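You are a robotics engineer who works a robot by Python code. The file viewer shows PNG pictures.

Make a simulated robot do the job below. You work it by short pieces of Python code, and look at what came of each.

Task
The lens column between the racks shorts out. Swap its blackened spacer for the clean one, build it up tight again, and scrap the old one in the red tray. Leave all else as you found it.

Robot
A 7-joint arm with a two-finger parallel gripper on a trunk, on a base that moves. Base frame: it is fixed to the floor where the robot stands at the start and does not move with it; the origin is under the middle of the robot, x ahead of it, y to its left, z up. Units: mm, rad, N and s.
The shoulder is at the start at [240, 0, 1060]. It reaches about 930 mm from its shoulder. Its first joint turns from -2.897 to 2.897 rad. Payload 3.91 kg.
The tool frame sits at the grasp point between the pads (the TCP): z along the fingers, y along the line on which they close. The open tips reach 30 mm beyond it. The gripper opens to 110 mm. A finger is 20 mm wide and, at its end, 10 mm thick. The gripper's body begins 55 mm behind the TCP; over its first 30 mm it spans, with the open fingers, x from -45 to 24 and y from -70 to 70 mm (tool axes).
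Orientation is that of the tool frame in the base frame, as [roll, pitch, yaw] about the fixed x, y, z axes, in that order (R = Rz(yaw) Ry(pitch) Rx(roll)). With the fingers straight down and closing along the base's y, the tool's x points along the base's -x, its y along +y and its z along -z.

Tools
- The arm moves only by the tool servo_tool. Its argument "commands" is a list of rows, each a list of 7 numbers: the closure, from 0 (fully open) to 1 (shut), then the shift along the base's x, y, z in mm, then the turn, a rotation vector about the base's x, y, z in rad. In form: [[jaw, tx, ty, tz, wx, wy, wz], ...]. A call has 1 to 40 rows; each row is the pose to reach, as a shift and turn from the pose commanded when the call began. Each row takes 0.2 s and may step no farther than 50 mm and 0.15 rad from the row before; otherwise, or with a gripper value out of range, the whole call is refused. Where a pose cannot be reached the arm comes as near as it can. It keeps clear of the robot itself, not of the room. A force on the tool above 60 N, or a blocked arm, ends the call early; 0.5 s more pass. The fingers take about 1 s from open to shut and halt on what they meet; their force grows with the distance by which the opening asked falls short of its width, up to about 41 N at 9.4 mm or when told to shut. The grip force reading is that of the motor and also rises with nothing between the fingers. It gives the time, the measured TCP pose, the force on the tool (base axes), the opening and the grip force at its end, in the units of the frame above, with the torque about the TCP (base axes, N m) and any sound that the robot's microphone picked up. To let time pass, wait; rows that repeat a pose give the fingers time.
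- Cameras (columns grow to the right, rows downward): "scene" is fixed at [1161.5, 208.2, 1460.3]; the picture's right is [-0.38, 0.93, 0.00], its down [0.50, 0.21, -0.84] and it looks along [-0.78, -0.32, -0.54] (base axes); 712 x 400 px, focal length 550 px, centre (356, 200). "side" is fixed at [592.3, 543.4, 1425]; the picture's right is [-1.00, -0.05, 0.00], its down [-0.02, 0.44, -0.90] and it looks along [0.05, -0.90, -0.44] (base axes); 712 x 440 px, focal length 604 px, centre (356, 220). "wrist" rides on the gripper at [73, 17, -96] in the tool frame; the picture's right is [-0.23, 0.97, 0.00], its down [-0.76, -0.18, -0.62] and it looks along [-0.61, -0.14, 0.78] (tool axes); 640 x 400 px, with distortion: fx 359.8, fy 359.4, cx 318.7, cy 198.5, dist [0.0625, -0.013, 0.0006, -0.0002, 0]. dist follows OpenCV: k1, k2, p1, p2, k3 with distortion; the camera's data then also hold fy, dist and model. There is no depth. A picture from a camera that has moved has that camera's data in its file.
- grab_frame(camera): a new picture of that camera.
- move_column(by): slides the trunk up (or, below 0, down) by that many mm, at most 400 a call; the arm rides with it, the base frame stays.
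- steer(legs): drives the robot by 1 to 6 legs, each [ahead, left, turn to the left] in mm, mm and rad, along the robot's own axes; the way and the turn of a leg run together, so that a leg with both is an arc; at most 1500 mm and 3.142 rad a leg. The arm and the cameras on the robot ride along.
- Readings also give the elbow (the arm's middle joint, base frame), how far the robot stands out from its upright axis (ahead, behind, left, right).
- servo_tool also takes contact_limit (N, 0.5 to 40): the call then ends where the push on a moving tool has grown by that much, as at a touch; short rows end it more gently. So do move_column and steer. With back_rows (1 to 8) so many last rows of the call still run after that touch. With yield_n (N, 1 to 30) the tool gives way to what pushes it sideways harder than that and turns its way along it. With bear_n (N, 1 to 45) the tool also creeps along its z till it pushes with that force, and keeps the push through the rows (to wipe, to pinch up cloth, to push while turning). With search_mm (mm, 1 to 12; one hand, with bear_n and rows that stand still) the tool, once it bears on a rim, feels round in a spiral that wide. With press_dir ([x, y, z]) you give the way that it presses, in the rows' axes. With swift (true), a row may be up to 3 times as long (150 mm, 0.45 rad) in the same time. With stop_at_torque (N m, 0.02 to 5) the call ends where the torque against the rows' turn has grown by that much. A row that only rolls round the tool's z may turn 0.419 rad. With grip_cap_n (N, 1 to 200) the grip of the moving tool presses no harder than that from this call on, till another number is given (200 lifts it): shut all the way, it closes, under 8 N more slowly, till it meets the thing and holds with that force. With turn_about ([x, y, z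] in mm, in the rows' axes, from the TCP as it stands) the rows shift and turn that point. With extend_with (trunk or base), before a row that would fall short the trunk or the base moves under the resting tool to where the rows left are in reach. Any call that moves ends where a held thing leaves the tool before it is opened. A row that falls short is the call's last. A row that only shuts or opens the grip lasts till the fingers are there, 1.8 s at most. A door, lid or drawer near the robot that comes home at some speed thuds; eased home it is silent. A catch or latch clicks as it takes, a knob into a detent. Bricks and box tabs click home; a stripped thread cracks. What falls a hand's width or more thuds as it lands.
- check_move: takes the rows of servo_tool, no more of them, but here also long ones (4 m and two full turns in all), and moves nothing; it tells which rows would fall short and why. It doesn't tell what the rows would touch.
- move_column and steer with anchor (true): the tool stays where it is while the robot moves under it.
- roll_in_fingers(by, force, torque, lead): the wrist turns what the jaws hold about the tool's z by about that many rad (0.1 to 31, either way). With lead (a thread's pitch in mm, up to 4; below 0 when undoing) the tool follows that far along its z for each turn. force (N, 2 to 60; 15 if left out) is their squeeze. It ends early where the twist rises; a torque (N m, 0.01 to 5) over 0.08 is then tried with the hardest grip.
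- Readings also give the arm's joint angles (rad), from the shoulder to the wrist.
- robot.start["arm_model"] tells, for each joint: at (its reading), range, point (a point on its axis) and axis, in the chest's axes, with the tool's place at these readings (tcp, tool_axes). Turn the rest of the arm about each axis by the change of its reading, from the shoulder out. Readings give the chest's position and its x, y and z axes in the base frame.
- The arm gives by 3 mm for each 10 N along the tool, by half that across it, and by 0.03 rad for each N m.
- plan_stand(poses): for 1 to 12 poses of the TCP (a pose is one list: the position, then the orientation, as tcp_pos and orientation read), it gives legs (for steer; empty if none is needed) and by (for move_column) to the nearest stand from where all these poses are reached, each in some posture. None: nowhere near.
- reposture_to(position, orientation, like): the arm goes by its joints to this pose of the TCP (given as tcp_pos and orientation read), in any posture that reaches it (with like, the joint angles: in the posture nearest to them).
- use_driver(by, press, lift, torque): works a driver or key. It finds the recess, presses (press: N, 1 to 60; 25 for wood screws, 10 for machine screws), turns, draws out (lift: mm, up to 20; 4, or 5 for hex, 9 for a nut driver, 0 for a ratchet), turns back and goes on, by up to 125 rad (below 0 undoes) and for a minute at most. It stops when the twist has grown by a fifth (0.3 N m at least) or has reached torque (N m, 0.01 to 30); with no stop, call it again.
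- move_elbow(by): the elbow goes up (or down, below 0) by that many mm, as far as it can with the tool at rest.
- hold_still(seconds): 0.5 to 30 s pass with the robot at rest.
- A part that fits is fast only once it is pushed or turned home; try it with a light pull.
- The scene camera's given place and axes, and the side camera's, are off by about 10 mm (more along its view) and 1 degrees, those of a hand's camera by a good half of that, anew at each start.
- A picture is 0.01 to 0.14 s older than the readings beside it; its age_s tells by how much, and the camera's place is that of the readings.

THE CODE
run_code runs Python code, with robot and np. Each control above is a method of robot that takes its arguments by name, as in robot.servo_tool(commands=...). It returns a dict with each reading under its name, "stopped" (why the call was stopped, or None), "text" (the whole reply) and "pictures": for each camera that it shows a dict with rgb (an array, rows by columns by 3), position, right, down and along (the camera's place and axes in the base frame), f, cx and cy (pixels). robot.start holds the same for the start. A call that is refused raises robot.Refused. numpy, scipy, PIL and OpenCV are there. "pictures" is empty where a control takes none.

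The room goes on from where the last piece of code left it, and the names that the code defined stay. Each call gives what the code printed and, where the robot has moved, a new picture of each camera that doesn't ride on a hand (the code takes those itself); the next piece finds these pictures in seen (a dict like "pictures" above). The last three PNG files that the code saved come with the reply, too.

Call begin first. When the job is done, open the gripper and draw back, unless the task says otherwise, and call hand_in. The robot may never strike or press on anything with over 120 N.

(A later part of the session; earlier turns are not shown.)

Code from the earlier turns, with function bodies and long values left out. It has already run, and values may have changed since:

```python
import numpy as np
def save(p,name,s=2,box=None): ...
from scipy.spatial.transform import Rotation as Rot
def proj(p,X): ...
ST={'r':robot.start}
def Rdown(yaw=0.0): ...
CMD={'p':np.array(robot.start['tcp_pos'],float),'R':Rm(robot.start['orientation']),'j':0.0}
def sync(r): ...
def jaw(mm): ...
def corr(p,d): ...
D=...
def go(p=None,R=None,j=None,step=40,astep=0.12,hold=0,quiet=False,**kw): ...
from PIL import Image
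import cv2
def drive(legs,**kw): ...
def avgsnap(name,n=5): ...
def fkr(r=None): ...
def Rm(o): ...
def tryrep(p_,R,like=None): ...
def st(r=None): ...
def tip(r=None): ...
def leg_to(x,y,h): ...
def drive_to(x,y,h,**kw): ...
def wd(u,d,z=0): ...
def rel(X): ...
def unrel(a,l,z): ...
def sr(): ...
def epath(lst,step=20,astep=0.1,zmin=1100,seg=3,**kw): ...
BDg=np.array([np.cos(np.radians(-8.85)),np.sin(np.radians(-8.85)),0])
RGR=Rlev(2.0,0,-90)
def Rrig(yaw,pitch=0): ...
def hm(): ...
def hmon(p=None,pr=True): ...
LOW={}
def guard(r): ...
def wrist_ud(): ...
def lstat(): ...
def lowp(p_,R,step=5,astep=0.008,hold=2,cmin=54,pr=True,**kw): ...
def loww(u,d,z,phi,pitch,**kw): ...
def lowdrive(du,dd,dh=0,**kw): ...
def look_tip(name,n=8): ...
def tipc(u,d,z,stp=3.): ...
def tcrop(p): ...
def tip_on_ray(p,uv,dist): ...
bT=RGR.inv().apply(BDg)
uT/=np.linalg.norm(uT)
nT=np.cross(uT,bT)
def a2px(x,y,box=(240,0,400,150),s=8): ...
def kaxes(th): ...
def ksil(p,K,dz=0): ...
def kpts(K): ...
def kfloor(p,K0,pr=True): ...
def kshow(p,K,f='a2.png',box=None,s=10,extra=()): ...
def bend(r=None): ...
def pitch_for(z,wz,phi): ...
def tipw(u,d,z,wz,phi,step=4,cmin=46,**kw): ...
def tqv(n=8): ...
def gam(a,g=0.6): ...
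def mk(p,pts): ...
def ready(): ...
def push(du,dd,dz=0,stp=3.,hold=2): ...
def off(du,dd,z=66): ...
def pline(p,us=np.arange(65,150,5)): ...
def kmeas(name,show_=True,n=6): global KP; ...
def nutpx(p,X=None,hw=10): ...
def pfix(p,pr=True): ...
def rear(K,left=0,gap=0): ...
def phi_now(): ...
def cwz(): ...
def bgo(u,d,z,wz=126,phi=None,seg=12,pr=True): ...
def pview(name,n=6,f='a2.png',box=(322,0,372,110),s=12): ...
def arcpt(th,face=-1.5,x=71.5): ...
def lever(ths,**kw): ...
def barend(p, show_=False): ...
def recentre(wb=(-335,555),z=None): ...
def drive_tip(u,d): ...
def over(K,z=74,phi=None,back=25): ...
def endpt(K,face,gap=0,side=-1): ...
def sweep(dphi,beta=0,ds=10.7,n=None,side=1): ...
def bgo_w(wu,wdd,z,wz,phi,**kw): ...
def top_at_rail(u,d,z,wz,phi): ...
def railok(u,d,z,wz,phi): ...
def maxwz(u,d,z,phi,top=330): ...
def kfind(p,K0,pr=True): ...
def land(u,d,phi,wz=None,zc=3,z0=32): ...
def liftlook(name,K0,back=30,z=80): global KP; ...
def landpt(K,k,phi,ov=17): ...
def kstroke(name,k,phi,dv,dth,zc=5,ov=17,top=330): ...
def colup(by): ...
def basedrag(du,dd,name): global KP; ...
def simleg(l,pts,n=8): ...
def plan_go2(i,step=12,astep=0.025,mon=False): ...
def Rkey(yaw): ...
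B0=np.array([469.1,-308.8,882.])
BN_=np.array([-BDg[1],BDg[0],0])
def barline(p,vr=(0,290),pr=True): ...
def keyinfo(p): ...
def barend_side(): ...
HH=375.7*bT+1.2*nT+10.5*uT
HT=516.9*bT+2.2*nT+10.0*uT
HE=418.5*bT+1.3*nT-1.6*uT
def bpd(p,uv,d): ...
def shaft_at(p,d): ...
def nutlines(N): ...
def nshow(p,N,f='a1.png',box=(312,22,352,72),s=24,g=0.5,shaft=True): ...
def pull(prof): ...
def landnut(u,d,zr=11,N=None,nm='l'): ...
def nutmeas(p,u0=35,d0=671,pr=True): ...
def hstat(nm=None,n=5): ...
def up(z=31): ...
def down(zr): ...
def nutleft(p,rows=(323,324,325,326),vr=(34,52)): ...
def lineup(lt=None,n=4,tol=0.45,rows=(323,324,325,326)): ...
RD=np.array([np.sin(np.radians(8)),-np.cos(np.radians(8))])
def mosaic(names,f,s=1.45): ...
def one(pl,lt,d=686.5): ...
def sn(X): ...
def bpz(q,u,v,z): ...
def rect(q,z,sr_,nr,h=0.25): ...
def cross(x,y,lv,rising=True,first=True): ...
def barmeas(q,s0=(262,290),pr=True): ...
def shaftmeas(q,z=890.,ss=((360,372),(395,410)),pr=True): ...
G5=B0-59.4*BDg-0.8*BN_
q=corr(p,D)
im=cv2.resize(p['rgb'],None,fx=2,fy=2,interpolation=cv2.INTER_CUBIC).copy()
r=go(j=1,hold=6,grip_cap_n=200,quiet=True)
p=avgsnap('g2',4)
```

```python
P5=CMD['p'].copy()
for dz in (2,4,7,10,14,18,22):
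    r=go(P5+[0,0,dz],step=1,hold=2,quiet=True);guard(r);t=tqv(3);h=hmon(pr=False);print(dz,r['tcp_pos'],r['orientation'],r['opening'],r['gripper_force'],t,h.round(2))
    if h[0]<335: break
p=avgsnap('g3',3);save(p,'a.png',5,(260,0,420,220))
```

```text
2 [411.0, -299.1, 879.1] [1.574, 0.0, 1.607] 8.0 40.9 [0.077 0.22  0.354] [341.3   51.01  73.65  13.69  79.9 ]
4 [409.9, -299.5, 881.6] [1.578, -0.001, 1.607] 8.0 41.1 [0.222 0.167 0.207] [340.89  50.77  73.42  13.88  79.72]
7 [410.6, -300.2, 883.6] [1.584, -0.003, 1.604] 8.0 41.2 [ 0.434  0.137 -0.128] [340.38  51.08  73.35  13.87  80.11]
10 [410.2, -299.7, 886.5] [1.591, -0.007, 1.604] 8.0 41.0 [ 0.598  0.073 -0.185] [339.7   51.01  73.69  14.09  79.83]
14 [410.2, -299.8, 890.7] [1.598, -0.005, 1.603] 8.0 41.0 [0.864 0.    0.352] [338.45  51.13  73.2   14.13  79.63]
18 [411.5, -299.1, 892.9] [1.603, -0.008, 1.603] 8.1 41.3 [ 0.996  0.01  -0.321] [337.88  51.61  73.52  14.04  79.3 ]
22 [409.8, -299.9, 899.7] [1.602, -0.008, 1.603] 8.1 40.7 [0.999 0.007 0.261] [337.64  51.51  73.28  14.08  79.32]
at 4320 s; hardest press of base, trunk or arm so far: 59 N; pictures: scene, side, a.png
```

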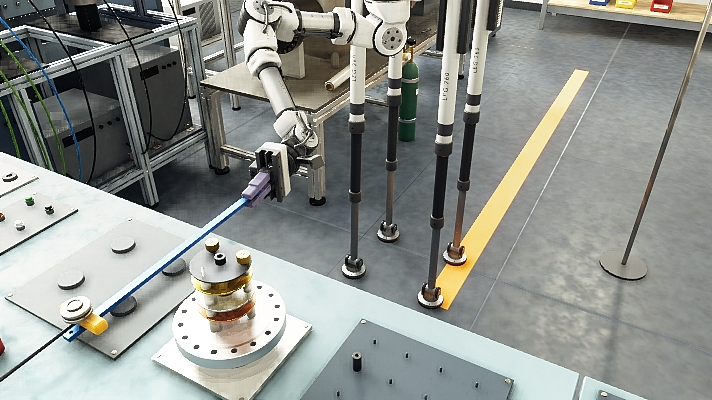

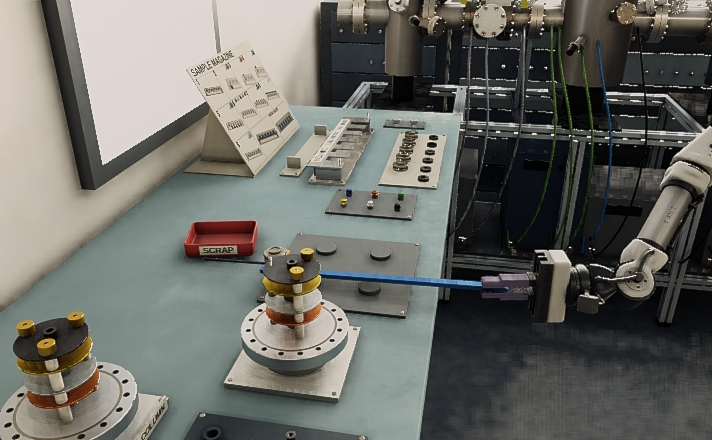

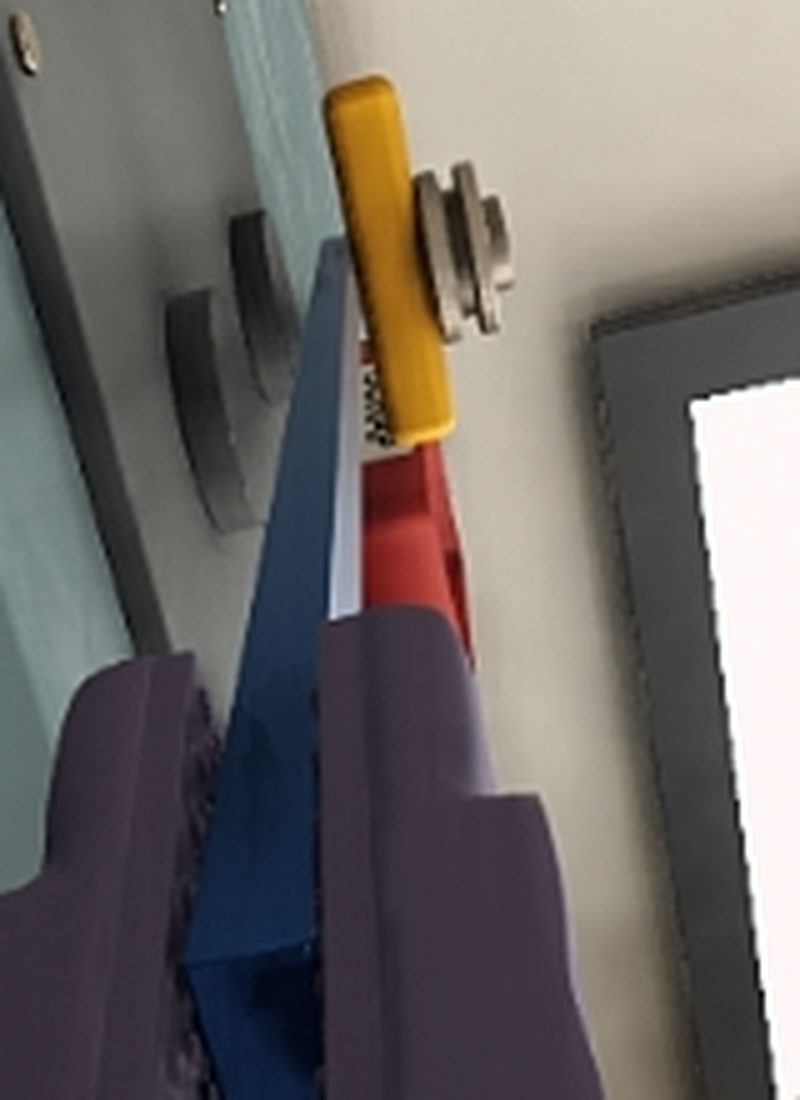

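```python
HT_old,HH_old,HE_old=HT.copy(),HH.copy(),HE.copy()
HH=379*bT-1.5*nT+6.7*uT;HT=521.3*bT-2.0*nT+4.8*uT;HE=411.3*bT-1.4*nT-5.4*uT
r=robot.hold_still(seconds=30);ST['r']=r;print(r['orientation'],hmon(avgsnap('t',3),pr=False).round(2))
def pitch_now():
    b=Rm(ST['r']['orientation']).apply(bT);return np.degrees(np.arcsin(b[2]))
print('pitch',pitch_now(),'tip',sn(tip()))
sync(r)
for pt,z in((-1.8,915),(-4,935),(-6.5,958),(-9,982)):
    r=go([*P5[:2],z],Rrig(-8.85,pt),step=2,astep=0.004,hold=3,quiet=True);guard(r);p=avgsnap('t',3);print(pt,'pitch %.2f'%pitch_now(),'tip',sn(tip()),tqv(3),hmon(p,pr=False).round(2))
save(p,'a.png',5,(260,0,420,220))
```

```text
[1.603, -0.008, 1.603] [337.21  51.57  72.78  14.15  79.42]
pitch -1.8984071240183717 tip [461.2  -3.7 887.1]
-1.8 pitch -0.37 tip [462.3  -5.5 915.4] [ 1.009 -0.017  0.654] [336.98  51.28  72.65  14.23  79.28]
-4 pitch -2.15 tip [462.3  -0.  919.1] [ 0.991 -0.02   0.699] [337.06  51.44  72.63  14.3   79.3 ]
-6.5 pitch -4.62 tip [461.7  -0.2 919.9] [ 1.008 -0.01   0.414] [337.09  51.31  72.35  14.46  79.18]
-9 pitch -7.16 tip [459.5  -2.6 921.6] [0.992 0.01  0.389] [337.08  51.34  72.3   14.59  79.27]
at 4370 s; hardest press of base, trunk or arm so far: 59 N; pictures: scene, side, a.png
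```

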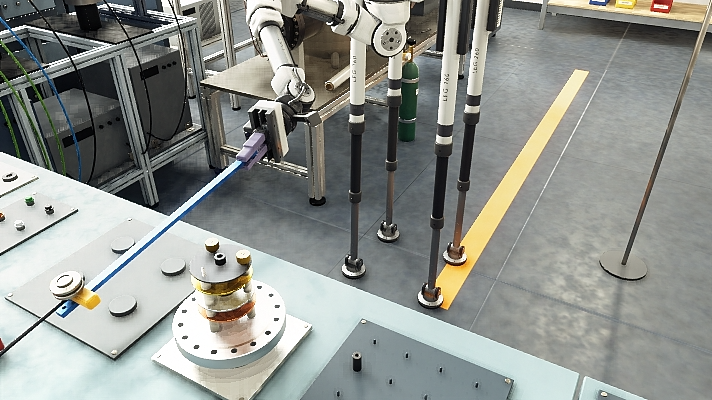

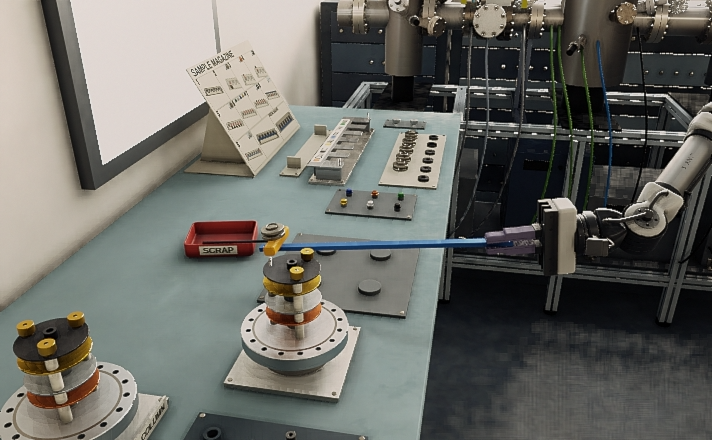

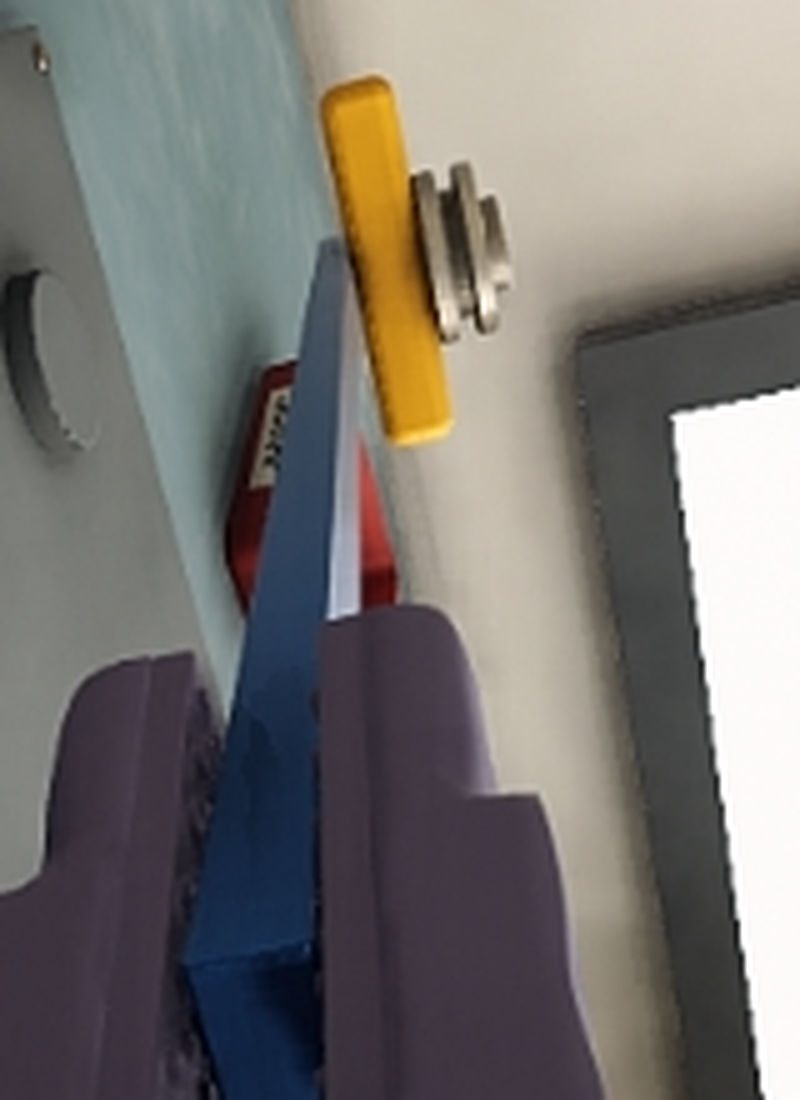

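```python
sync(ST['r'])
r=go([*P5[:2],990],Rrig(-8.85,-9.3),step=2,astep=0.004,hold=3,quiet=True);guard(r);p=avgsnap('t',3);print('pitch %.2f'%pitch_now(),'tip',sn(tip()),hmon(p,pr=False).round(2))
r=drive([[-20,0,0]],contact_limit=15);p=avgsnap('t',3);print('pitch %.2f'%pitch_now(),'tip',sn(tip()),hmon(p,pr=False).round(2))
r=drive([[20,0,0]],contact_limit=15);p=avgsnap('t',3);print('pitch %.2f'%pitch_now(),'tip',sn(tip()),hmon(p,pr=False).round(2))
save(p,'a.png',5,(260,0,420,220))
```

```text
pitch -9.54 tip [455.7  -1.1 907.8] [337.18  51.09  72.44  14.37  79.14]
base [-537.5, -246.4, -0.143] tcp [389.0, -296.4, 990.3] elbow [-68.1, -513.2, 1171.2] stop None
pitch -9.54 tip [433.8  -0.3 908.6] [337.21  51.16  72.35  14.47  79.26]
base [-515.0, -245.6, -0.14] tcp [411.1, -300.2, 989.3] elbow [-47.0, -513.9, 1172.5] stop None
pitch -9.54 tip [456.3  -0.7 907.6] [337.12  51.06  72.57  14.32  79.19]
at 4377 s; hardest press of base, trunk or arm so far: 59 N; pictures: scene, side, a.png
```

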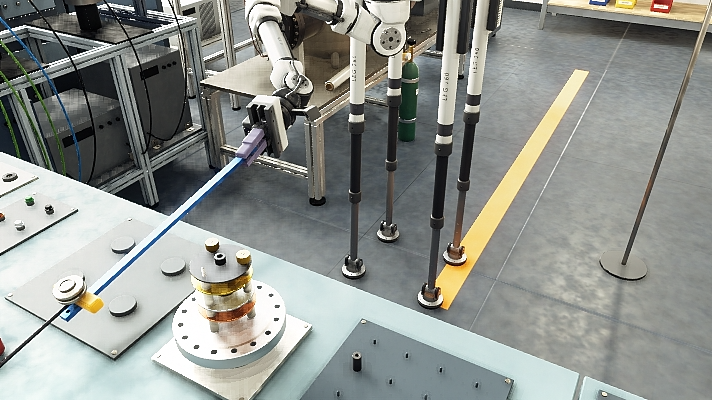

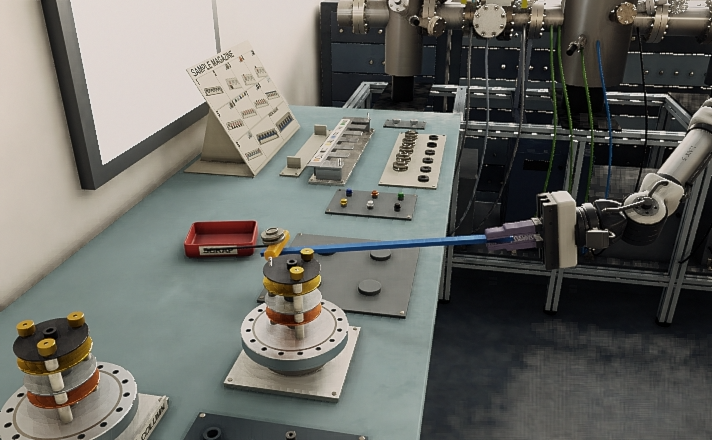

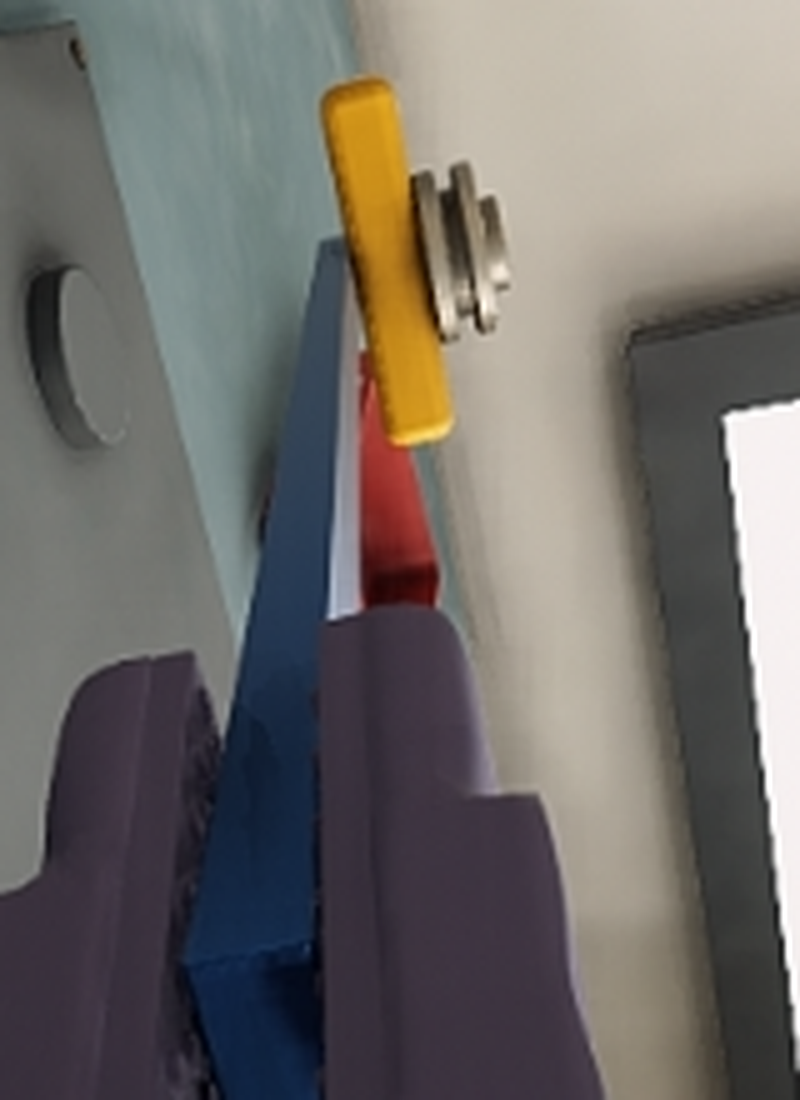

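```python
r=go([*P5[:2],940],Rrig(-8.85,0.5),step=2,astep=0.005,hold=2,quiet=True);guard(r);print(pitch_now());HREF=hmon(avgsnap('t',3))
r=robot.move_column(by=130,contact_limit=10);guard(r);sync(r);st();hm()
plan_go2(0,step=4,astep=0.008);hm();print(pitch_now())
r=drive_to(-552,-129,-17,contact_limit=15);hm();print(pitch_now())
p=avgsnap('t',3);save(p,'a.png',5,(260,0,420,220))
```

```text
0.9212378554061091
handle u 337.13 v 52.17 len 73.69 thick 14.47 ang 78.61
tcp [409.1, -299.3, 1069.7] q [ 0.73  1.84 -2.01  1.84 -0.25 -0.94 -2.52] elbow [ -30. -531. 1229.] wrist [ 204. -309. 1066.] chest z 1148.9  
   key shift (du,dv,len,thick,ang) [-0.04  0.22  0.12  0.02  0.4 ]
0 elbow corr 22 q [ 0.72  1.82 -2.04  1.84 -0.26 -0.96 -2.5 ] sh [ 240.   -2. 1147.] el [ 526. -211. 1221.] wr [ 721.   41. 1050.] tcp [ 923.   75. 1050.] tip(u,d,z) [ 1271. -1249.  1057.]  
   key shift (du,dv,len,thick,ang) [-0.15 -0.34 -0.94  0.12  0.42]
0.202839628275644
base [-547.9, -127.4, -0.291] tcp [356.0, -319.9, 1050.0] elbow [-105.6, -472.9, 1234.2] stop None
  tip [ 851. -482. 1057.] 8.1
   key shift (du,dv,len,thick,ang) [-0.24 -1.32 -3.39 -0.45  0.74]
0.2591110611967027
at 4400 s; hardest press of base, trunk or arm so far: 59 N; pictures: scene, side, a.png
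```

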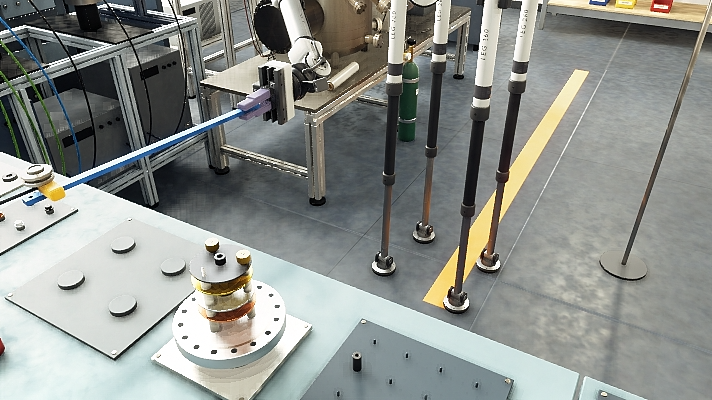

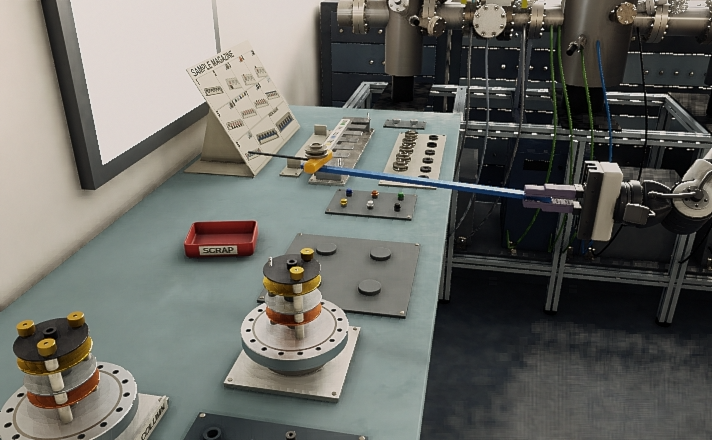

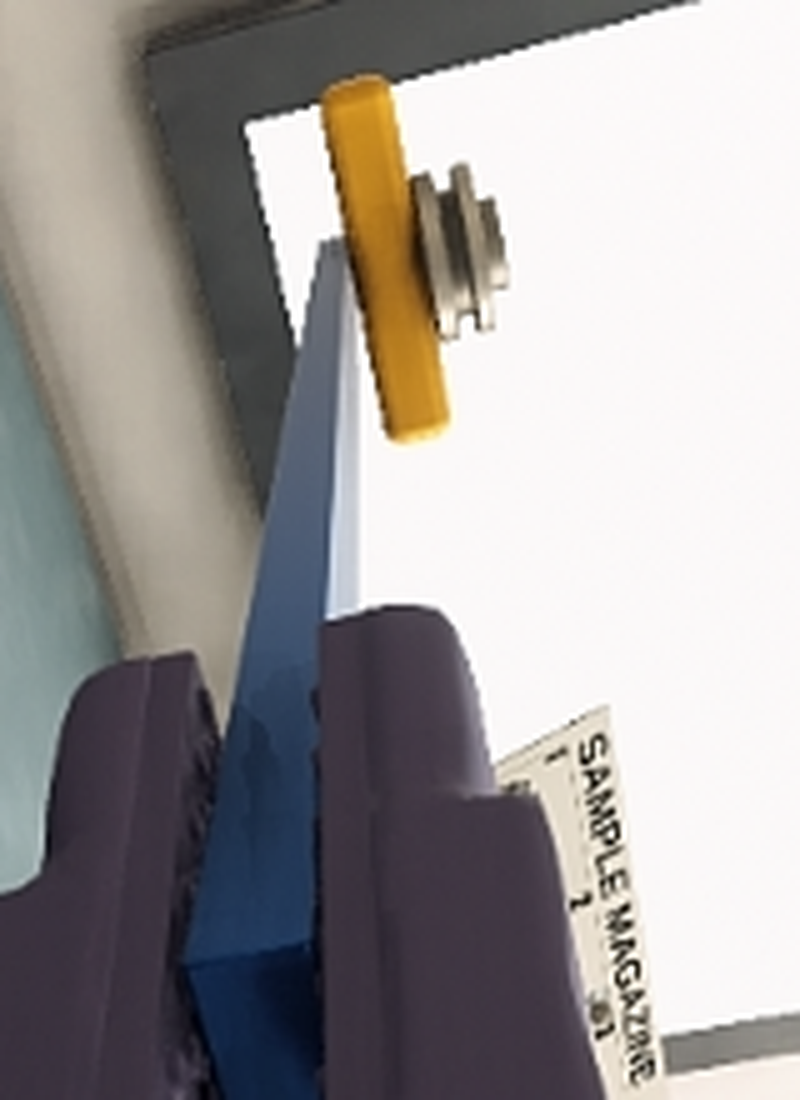

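```python
r=drive_to(-430,200,-85,contact_limit=15);hm();print(pitch_now());sr()
p=avgsnap('t',3);save(p,'a.png',5,(260,0,420,220))
```

```text
base [-431.9, 193.3, -1.497] tcp [-278.7, -718.4, 1048.7] elbow [-593.0, -346.8, 1233.2] stop None
  tip [ -249. -1239.  1056.] 8.1
   key shift (du,dv,len,thick,ang) [-0.99 -0.81 -2.1  -0.15  0.76]
0.3045965708533451
q [ 0.69  1.86 -2.09  1.84 -0.26 -0.98 -2.44] sh [ 238.    1. 1148.] el [ 529. -196. 1234.] wr [ 719.   49. 1048.] tcp [ 921.   85. 1049.] tip(u,d,z) [ 206. -275. 1056.]
at 4410 s; hardest press of base, trunk or arm so far: 59 N; pictures: scene, side, a.png
```

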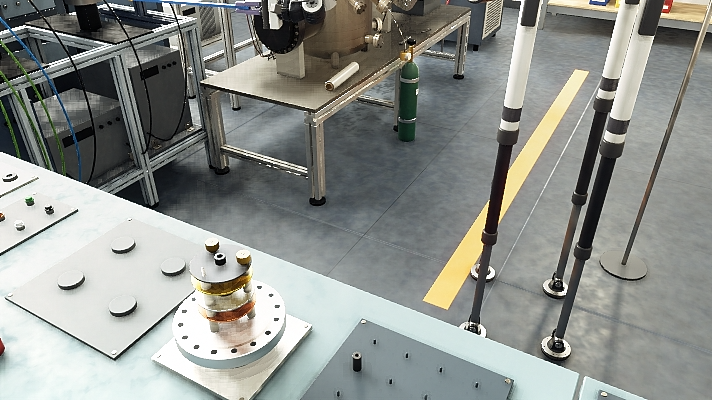

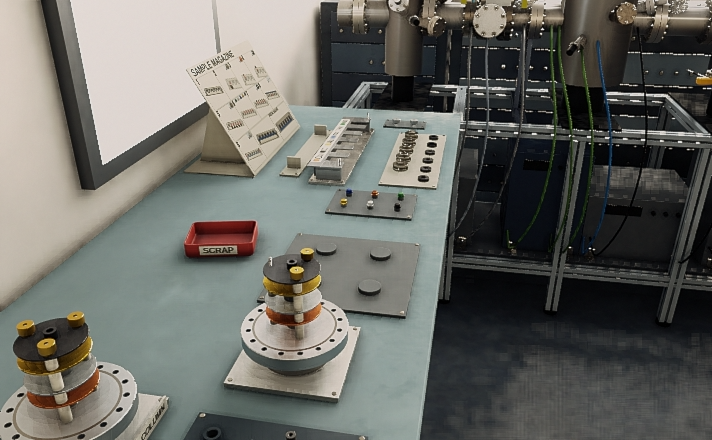

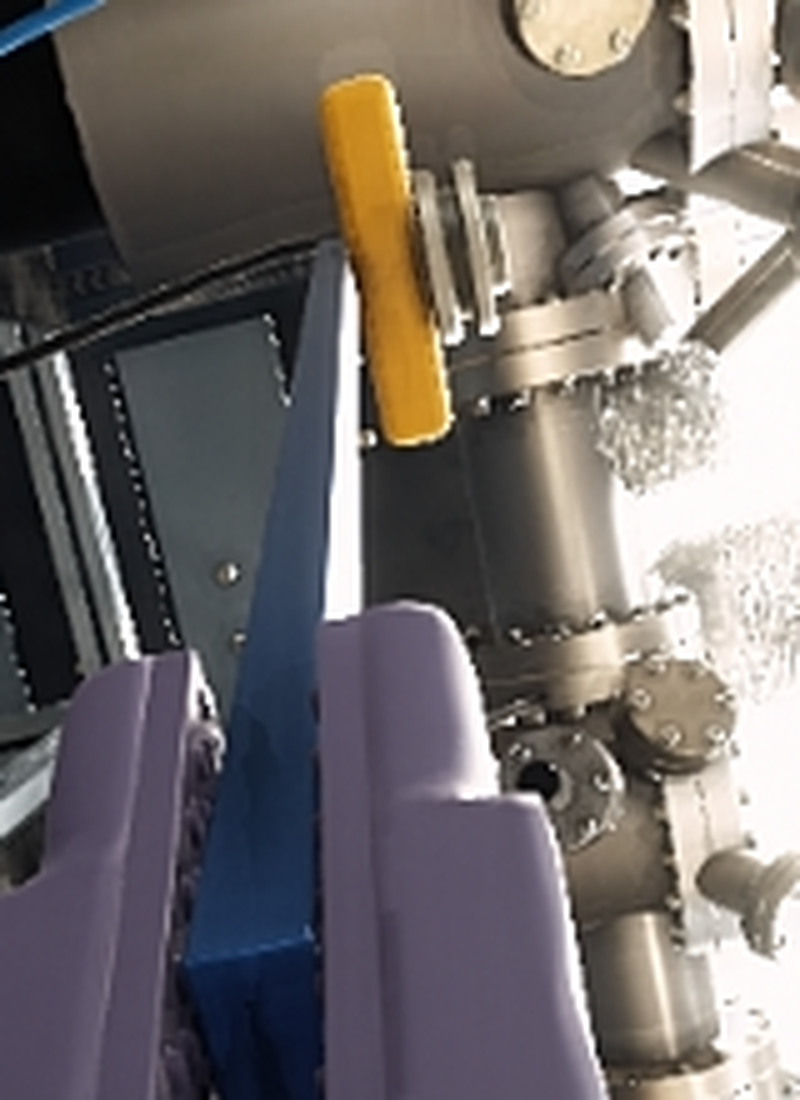

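```python
HREF=hmon(avgsnap('t',3))
for i in range(1,10):
    plan_go2(i,step=5,astep=0.009)
    if not hm(): break
p=avgsnap('t',3);save(p,'a.png',5,(260,0,420,220));print(pitch_now())
```

```text
handle u 336.13 v 51.53 len 71.87 thick 14.32 ang 79.43
1 elbow corr -6 q [ 0.68  1.77 -2.14  1.83 -0.39 -1.01 -2.42] sh [ 238.    1. 1148.] el [ 537. -197. 1199.] wr [707.  51. 998.] tcp [ 907.   95. 1000.] tip(u,d,z) [ 233. -294. 1008.]  
   key shift (du,dv,len,thick,ang) [ 0.19  0.04  0.09 -0.08  0.15]
2 elbow corr -19 q [ 0.66  1.66 -2.19  1.81 -0.51 -1.04 -2.4 ] sh [ 238.    1. 1148.] el [ 543. -194. 1161.] wr [693.  59. 949.] tcp [890. 113. 951.] tip(u,d,z) [ 272. -319.  959.]  
   key shift (du,dv,len,thick,ang) [ 0.25  0.03 -0.05 -0.2   0.28]
3 elbow corr -20 q [ 0.65  1.56 -2.21  1.79 -0.61 -1.04 -2.4 ] sh [ 238.    1. 1138.] el [ 543. -191. 1113.] wr [677.  68. 899.] tcp [872. 131. 901.] tip(u,d,z) [ 312. -346.  908.]  
   key shift (du,dv,len,thick,ang) [ 0.05 -0.98  1.15 -0.19 -0.29]
4 elbow corr -25 q [ 0.63  1.41 -2.24  1.71 -0.76 -1.03 -2.39] sh [ 238.    0. 1140.] el [ 540. -183. 1060.] wr [665.  76. 840.] tcp [856. 149. 841.] tip(u,d,z) [ 351. -377.  849.]  
   key shift (du,dv,len,thick,ang) [ 0.18 -0.97  0.73 -0.36  0.03]
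5 elbow corr -8 q [ 0.65  1.25 -2.22  1.64 -0.91 -0.98 -2.4 ] sh [ 238.    1. 1136.] el [ 524. -177. 1004.] wr [650.  87. 791.] tcp [838. 169. 793.] tip(u,d,z) [ 387. -405.  802.]  
   key shift (du,dv,len,thick,ang) [ 0.21 -1.97 -0.16 -0.25  0.22]
6 elbow corr -17 q [ 0.6   1.16 -2.27  1.52 -1.02 -0.99 -2.32] sh [ 238.    1. 1136.] el [ 520. -155.  972.] wr [635.  98. 740.] tcp [819. 188. 741.] tip(u,d,z) [ 424. -437.  750.]  
   key shift (du,dv,len,thick,ang) [-0.06 -2.09 -0.25  0.14 -0.47]
7 elbow corr -10 q [ 0.57  1.04 -2.27  1.4  -1.17 -0.96 -2.25] sh [ 238.    1. 1136.] el [ 505. -136.  934.] wr [622. 105. 691.] tcp [801. 204. 692.] tip(u,d,z) [ 460. -471.  698.]  
   key shift (du,dv,len,thick,ang) [ 0.03 -1.71 -0.31  0.25  0.36]
8 elbow corr -10 q [ 0.48  0.95 -2.3   1.23 -1.27 -0.99 -2.13] sh [ 238.    1. 1136.] el [ 498. -104.  908.] wr [607. 115. 641.] tcp [781. 223. 641.] tip(u,d,z) [ 498. -506.  649.]  
   key shift (du,dv,len,thick,ang) [ 0.12 -1.64 -1.1  -0.03  0.21]
9 elbow corr 1 q [ 0.39  0.83 -2.27  1.02 -1.4  -1.   -2.  ] sh [ 238.    1. 1136.] el [479. -68. 875.] wr [593. 124. 591.] tcp [762. 240. 592.] tip(u,d,z) [ 531. -541.  598.]  
   key shift (du,dv,len,thick,ang) [-0.02 -1.68 -0.95  0.29 -0.01]
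0.24598013037786035
at 4441 s; hardest press of base, trunk or arm so far: 59 N; pictures: scene, side, a.png
```

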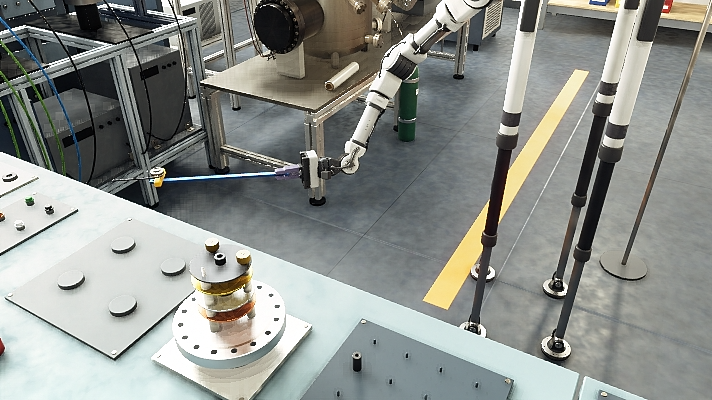

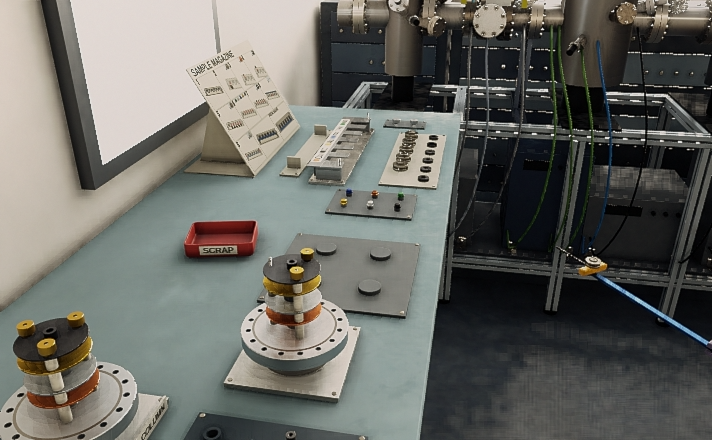

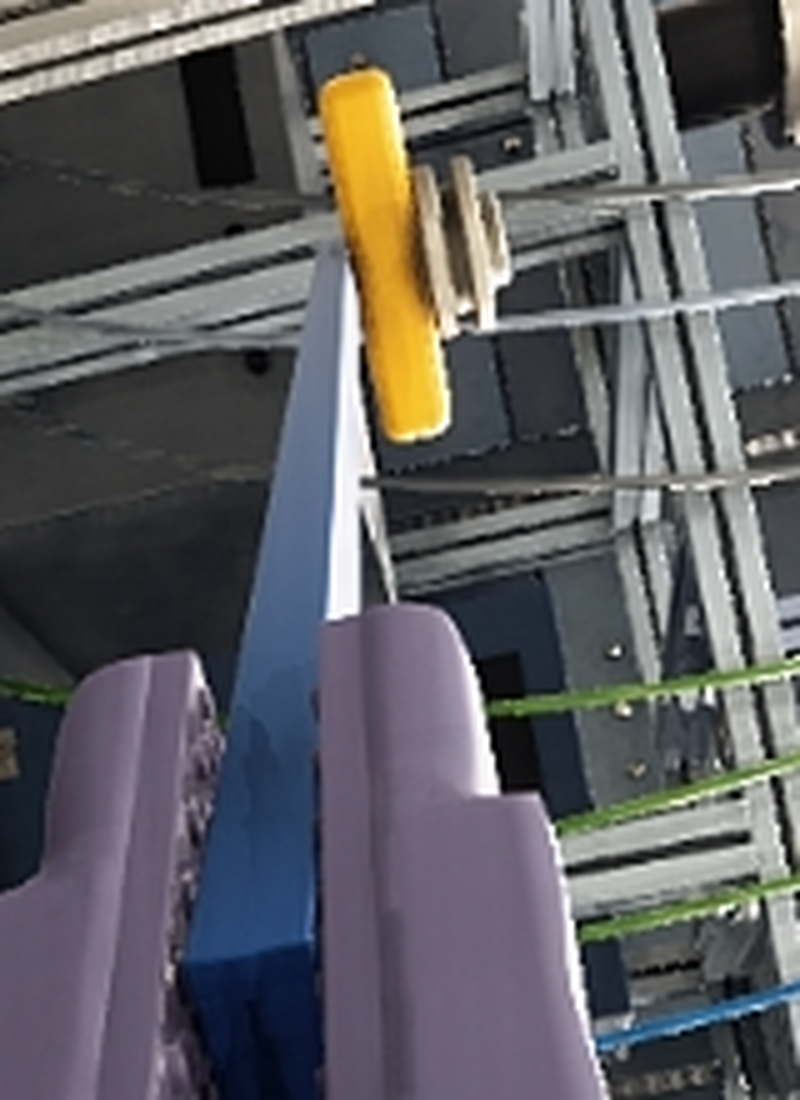

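```python
r=ST['r'];hd=np.degrees(r['robot x, y, heading'][2]);ch=r['chest position'][2]
R=Rrig(hd+27,0.7);tgt=unrel(615,130,ch-556)+R.apply([0,0,205])
r=lowp(tgt,R,step=3,astep=0.006);sr();hm();print(pitch_now())
T_=wd(440,-1490);l=leg_to(T_[0],T_[1],-133.5);print(T_,l)
simleg(l,[tip(),np.array(ST['r']['tcp_pos']),fkr()[0][3]])
```

```text
q [ 0.28  0.83 -2.26  0.87 -1.45 -0.98 -1.86] h 1135.2 clr 402 base [ -140. -1676.] el [  -87. -1192.   875.] wr [  102.1 -1097.3   579.9] phi 37.92 pitch 0.29 tip [ 575.1 -549.8  588.4]
q [ 0.28  0.83 -2.26  0.87 -1.45 -0.98 -1.86] sh [ 238.    1. 1135.] el [485. -39. 875.] wr [615. 129. 581.] tcp [777. 254. 583.] tip(u,d,z) [ 575. -550.  588.]  
   key shift (du,dv,len,thick,ang) [ 0.2  -1.98 -1.44  0.14 -0.07]
0.2914668203341567
[123.3403711  -58.44692547   0.        ] [np.float64(52.04873762349967), np.float64(625.3802738128007), np.float64(-0.8330145514124296)]
base [-432.  193.  -86.]  w[  149. -1008.   588.] ud[ 575. -550.]  w[-120. -562.  581.] ud[ 256. -962.]  w[-435. -294.  875.] ud[  -87. -1192.]
base [-354.  188.  -92.]  w[  100. -1067.   588.] ud[ 532. -486.]  w[-122. -595.  581.] ud[ 258. -929.]  w[-407. -295.  875.] ud[  -60. -1194.]
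base [-276.  176.  -98.]  w[   44. -1120.   588.] ud[ 483. -426.]  w[-127. -628.  581.] ud[ 257. -896.]  w[-380. -300.  875.] ud[  -32. -1192.]
base [-201.  155. -104.]  w[  -17. -1167.   588.] ud[ 428. -373.]  w[-136. -660.  581.] ud[ 252. -863.]  w[-353. -308.  875.] ud[   -5. -1188.]
base [-128.  126. -110.]  w[  -82. -1208.   588.] ud[ 368. -325.]  w[-148. -691.  581.] ud[ 243. -831.]  w[-327. -318.  875.] ud[   22. -1180.]
base [ -58.   90. -116.]  w[ -151. -1241.   588.] ud[ 303. -284.]  w[-163. -720.  581.] ud[ 232. -800.]  w[-303. -331.  875.] ud[   48. -1170.]
base [   7.   47. -122.]  w[ -224. -1267.   588.] ud[ 234. -249.]  w[-181. -748.  581.] ud[ 217. -770.]  w[-280. -346.  875.] ud[   73. -1158.]
base [  68.   -3. -128.]  w[ -298. -1286.   588.] ud[ 162. -222.]  w[-202. -774.  581.] ud[ 199. -742.]  w[-258. -364.  875.] ud[   96. -1143.]
base [ 123.  -58. -134.]  w[ -375. -1297.   588.] ud[  88. -203.]  w[-225. -797.  581.] ud[ 178. -716.]  w[-239. -384.  875.] ud[  118. -1125.]
at 4444 s; hardest press of base, trunk or arm so far: 59 N; pictures: scene, side
```

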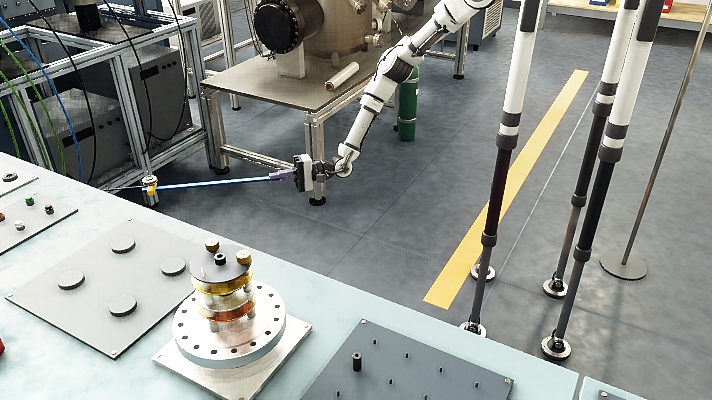

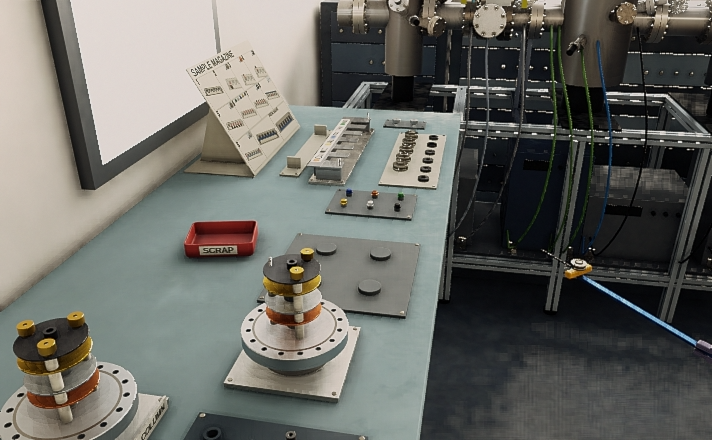

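```python
r=drive([l],contact_limit=15);guard(r);lstat();hm()
for by in (-150,-150):
    r=robot.move_column(by=by,contact_limit=10);guard(r);sync(r);lstat()
    if not hm(): break
p=avgsnap('t',3);save(p,'a.png',5,(260,0,420,220))
```

```text
base [126.0, -48.4, -2.322] tcp [-229.1, -791.9, 580.9] elbow [-240.1, -378.3, 872.5] stop None
q [ 0.28  0.83 -2.26  0.87 -1.45 -0.98 -1.86] h 1132.7 clr 403 base [  441. -1500.] el [  115. -1130.   872.] wr [ 170.5 -925.9  579.7] phi -9.81 pitch 0.34 tip [  83.4 -207.6  588.8]
   key shift (du,dv,len,thick,ang) [ 0.22 -0.38  1.35 -0.31 -0.15]
q [ 0.26  0.83 -2.27  0.87 -1.43 -0.99 -1.86] h 983.0 clr 272 base [  441. -1500.] el [  116. -1128.   723.] wr [ 170.6 -925.7  428.5] phi -9.81 pitch 0.36 tip [  83.6 -207.4  437.8]
   key shift (du,dv,len,thick,ang) [ 0.16 -0.93  0.62 -0.29 -0.33]
q [ 0.26  0.83 -2.27  0.86 -1.43 -0.99 -1.85] h 833.9 clr 162 base [  441. -1500.] el [  118. -1128.   573.] wr [ 170.4 -925.5  277.4] phi -9.86 pitch 0.34 tip [  82.7 -207.4  286.5]
   key shift (du,dv,len,thick,ang) [-0.04 -0.6   0.05 -0.42 -0.16]
at 4478 s; hardest press of base, trunk or arm so far: 59 N; pictures: scene, side, a.png
```

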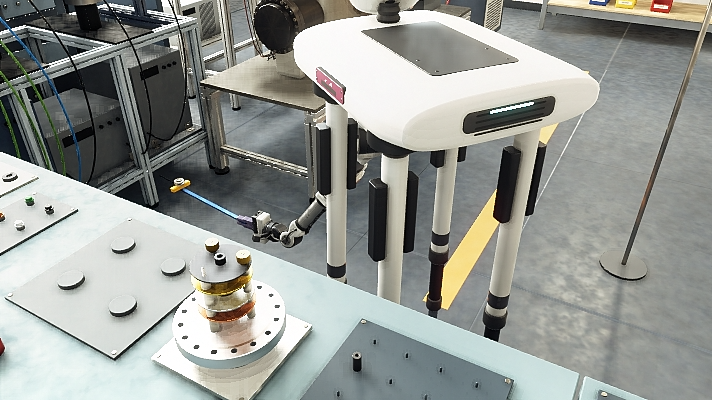

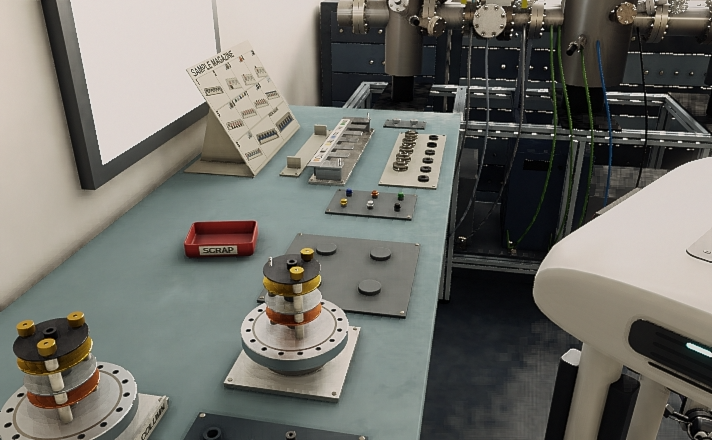

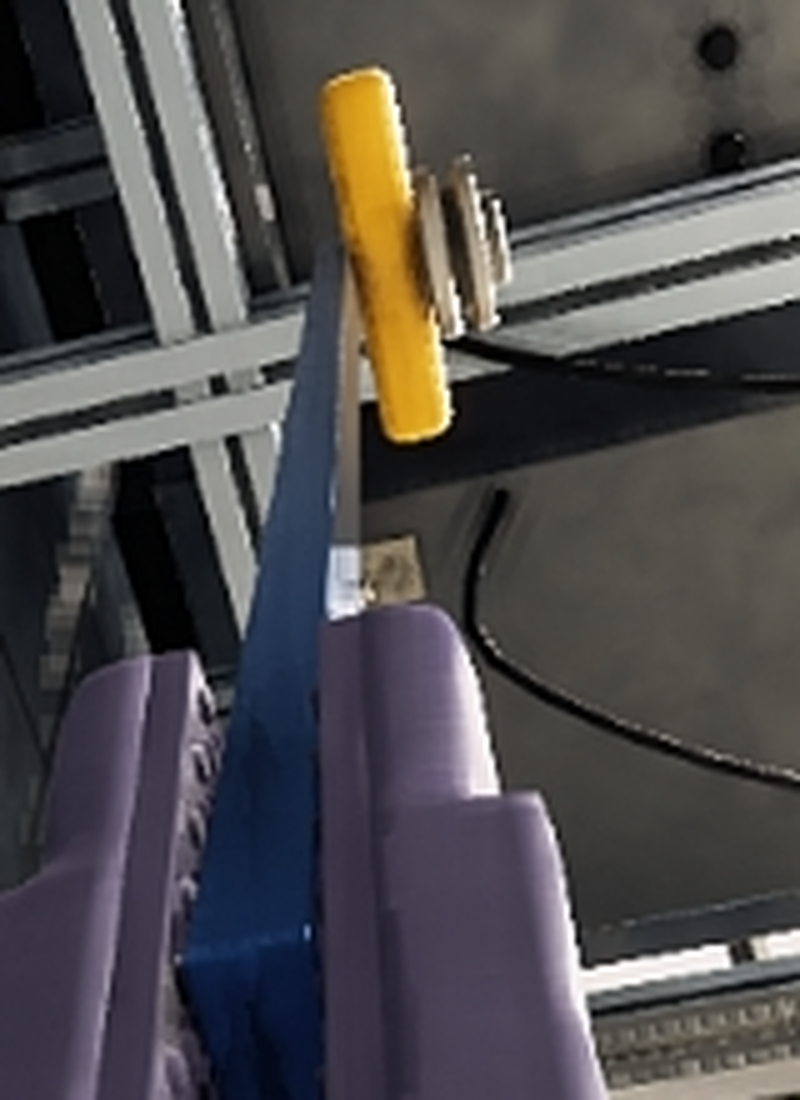

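```python
for by in (-100,-44):
    r=robot.move_column(by=by,contact_limit=10);guard(r);sync(r);lstat();hm()
LOW['p']=rel(CMD['p']);LOW['R']=Rot.from_euler('z',-r['robot x, y, heading'][2])*CMD['R']
print(RD)
```

```text
q [ 0.27  0.83 -2.27  0.87 -1.43 -0.99 -1.86] h 733.1 clr 93 base [  441. -1500.] el [  116. -1127.   473.] wr [ 171.  -925.5  176.9] phi -9.81 pitch 0.34 tip [  84.  -207.3  186. ]
   key shift (du,dv,len,thick,ang) [-0.08 -0.76 -0.21 -0.37 -0.17]
q [ 0.27  0.83 -2.27  0.88 -1.43 -0.99 -1.87] h 687.7 clr 62 base [  441. -1500.] el [  114. -1129.   429.] wr [ 170.4 -925.5  134.2] phi -9.81 pitch 0.36 tip [  83.4 -207.2  143.5]
   key shift (du,dv,len,thick,ang) [ 0.01 -0.72  1.14 -0.45 -0.21]
[ 0.1391731  -0.99026807]
at 4488 s; hardest press of base, trunk or arm so far: 59 N; pictures: scene, side
```

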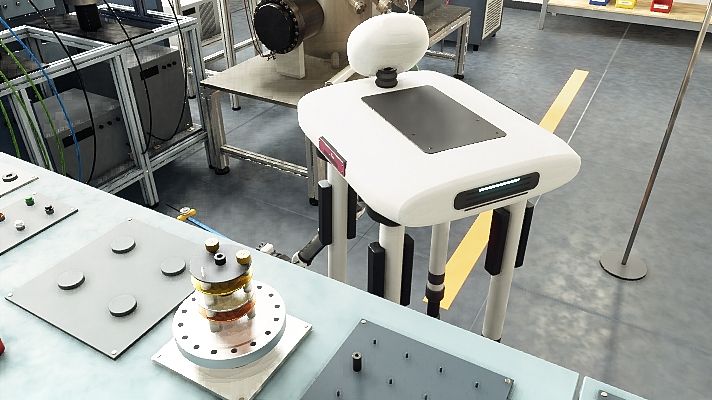

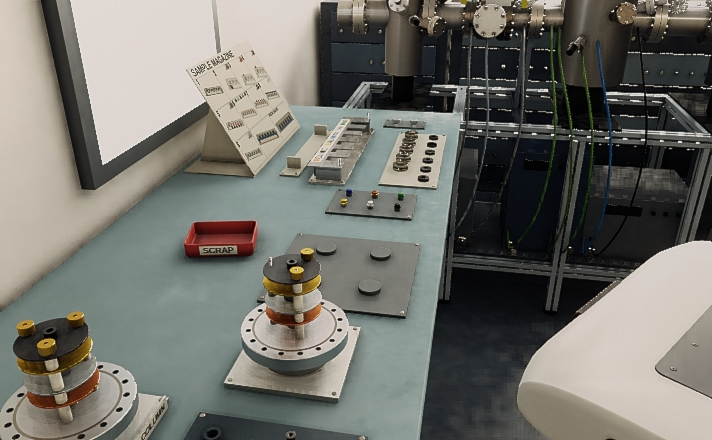

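```python
w=wrist_ud();r=loww(w[0],w[1],130,-9.6,-4,step=3,cmin=52);hm()
r=lowdrive(-8,330,contact_limit=15);hm()
p=avgsnap('t',3)
def ushow(p,f,box=(250,0,420,200),s=5,g=0.55):
    a=(255*(p['rgb'][box[1]:box[3],box[0]:box[2]].astype(float)/255)**g).astype(np.uint8);Image.fromarray(np.rot90(a).copy()).resize((a.shape[0]*s,a.shape[1]*s),Image.BICUBIC).save(f)
ushow(p,'a.png',(230,0,450,220))
```

```text
q [ 0.29  0.81 -2.23  0.87 -1.47 -0.89 -1.86] h 685.2 clr 56 base [  441. -1500.] el [  116. -1135.   421.] wr [ 170.6 -925.8  130.5] phi -9.50 pitch -4.15 tip [  87.7 -208.5   83. ]
   key shift (du,dv,len,thick,ang) [-0.06 -0.99  0.52 -0.46 -0.57]
after drive clr 54
q [ 0.29  0.81 -2.24  0.84 -1.48 -0.9  -1.83] h 685.1 clr 54 base [  421. -1169.] el [ 103. -801.  420.] wr [ 149.2 -594.7  125.3] phi -9.61 pitch -3.85 tip [ 64.8 122.7  81.4]
   key shift (du,dv,len,thick,ang) [ 0.47 -0.78  0.86  1.18 -0.76]
at 4499 s; hardest press of base, trunk or arm so far: 59 N; pictures: scene, side, a.png
```

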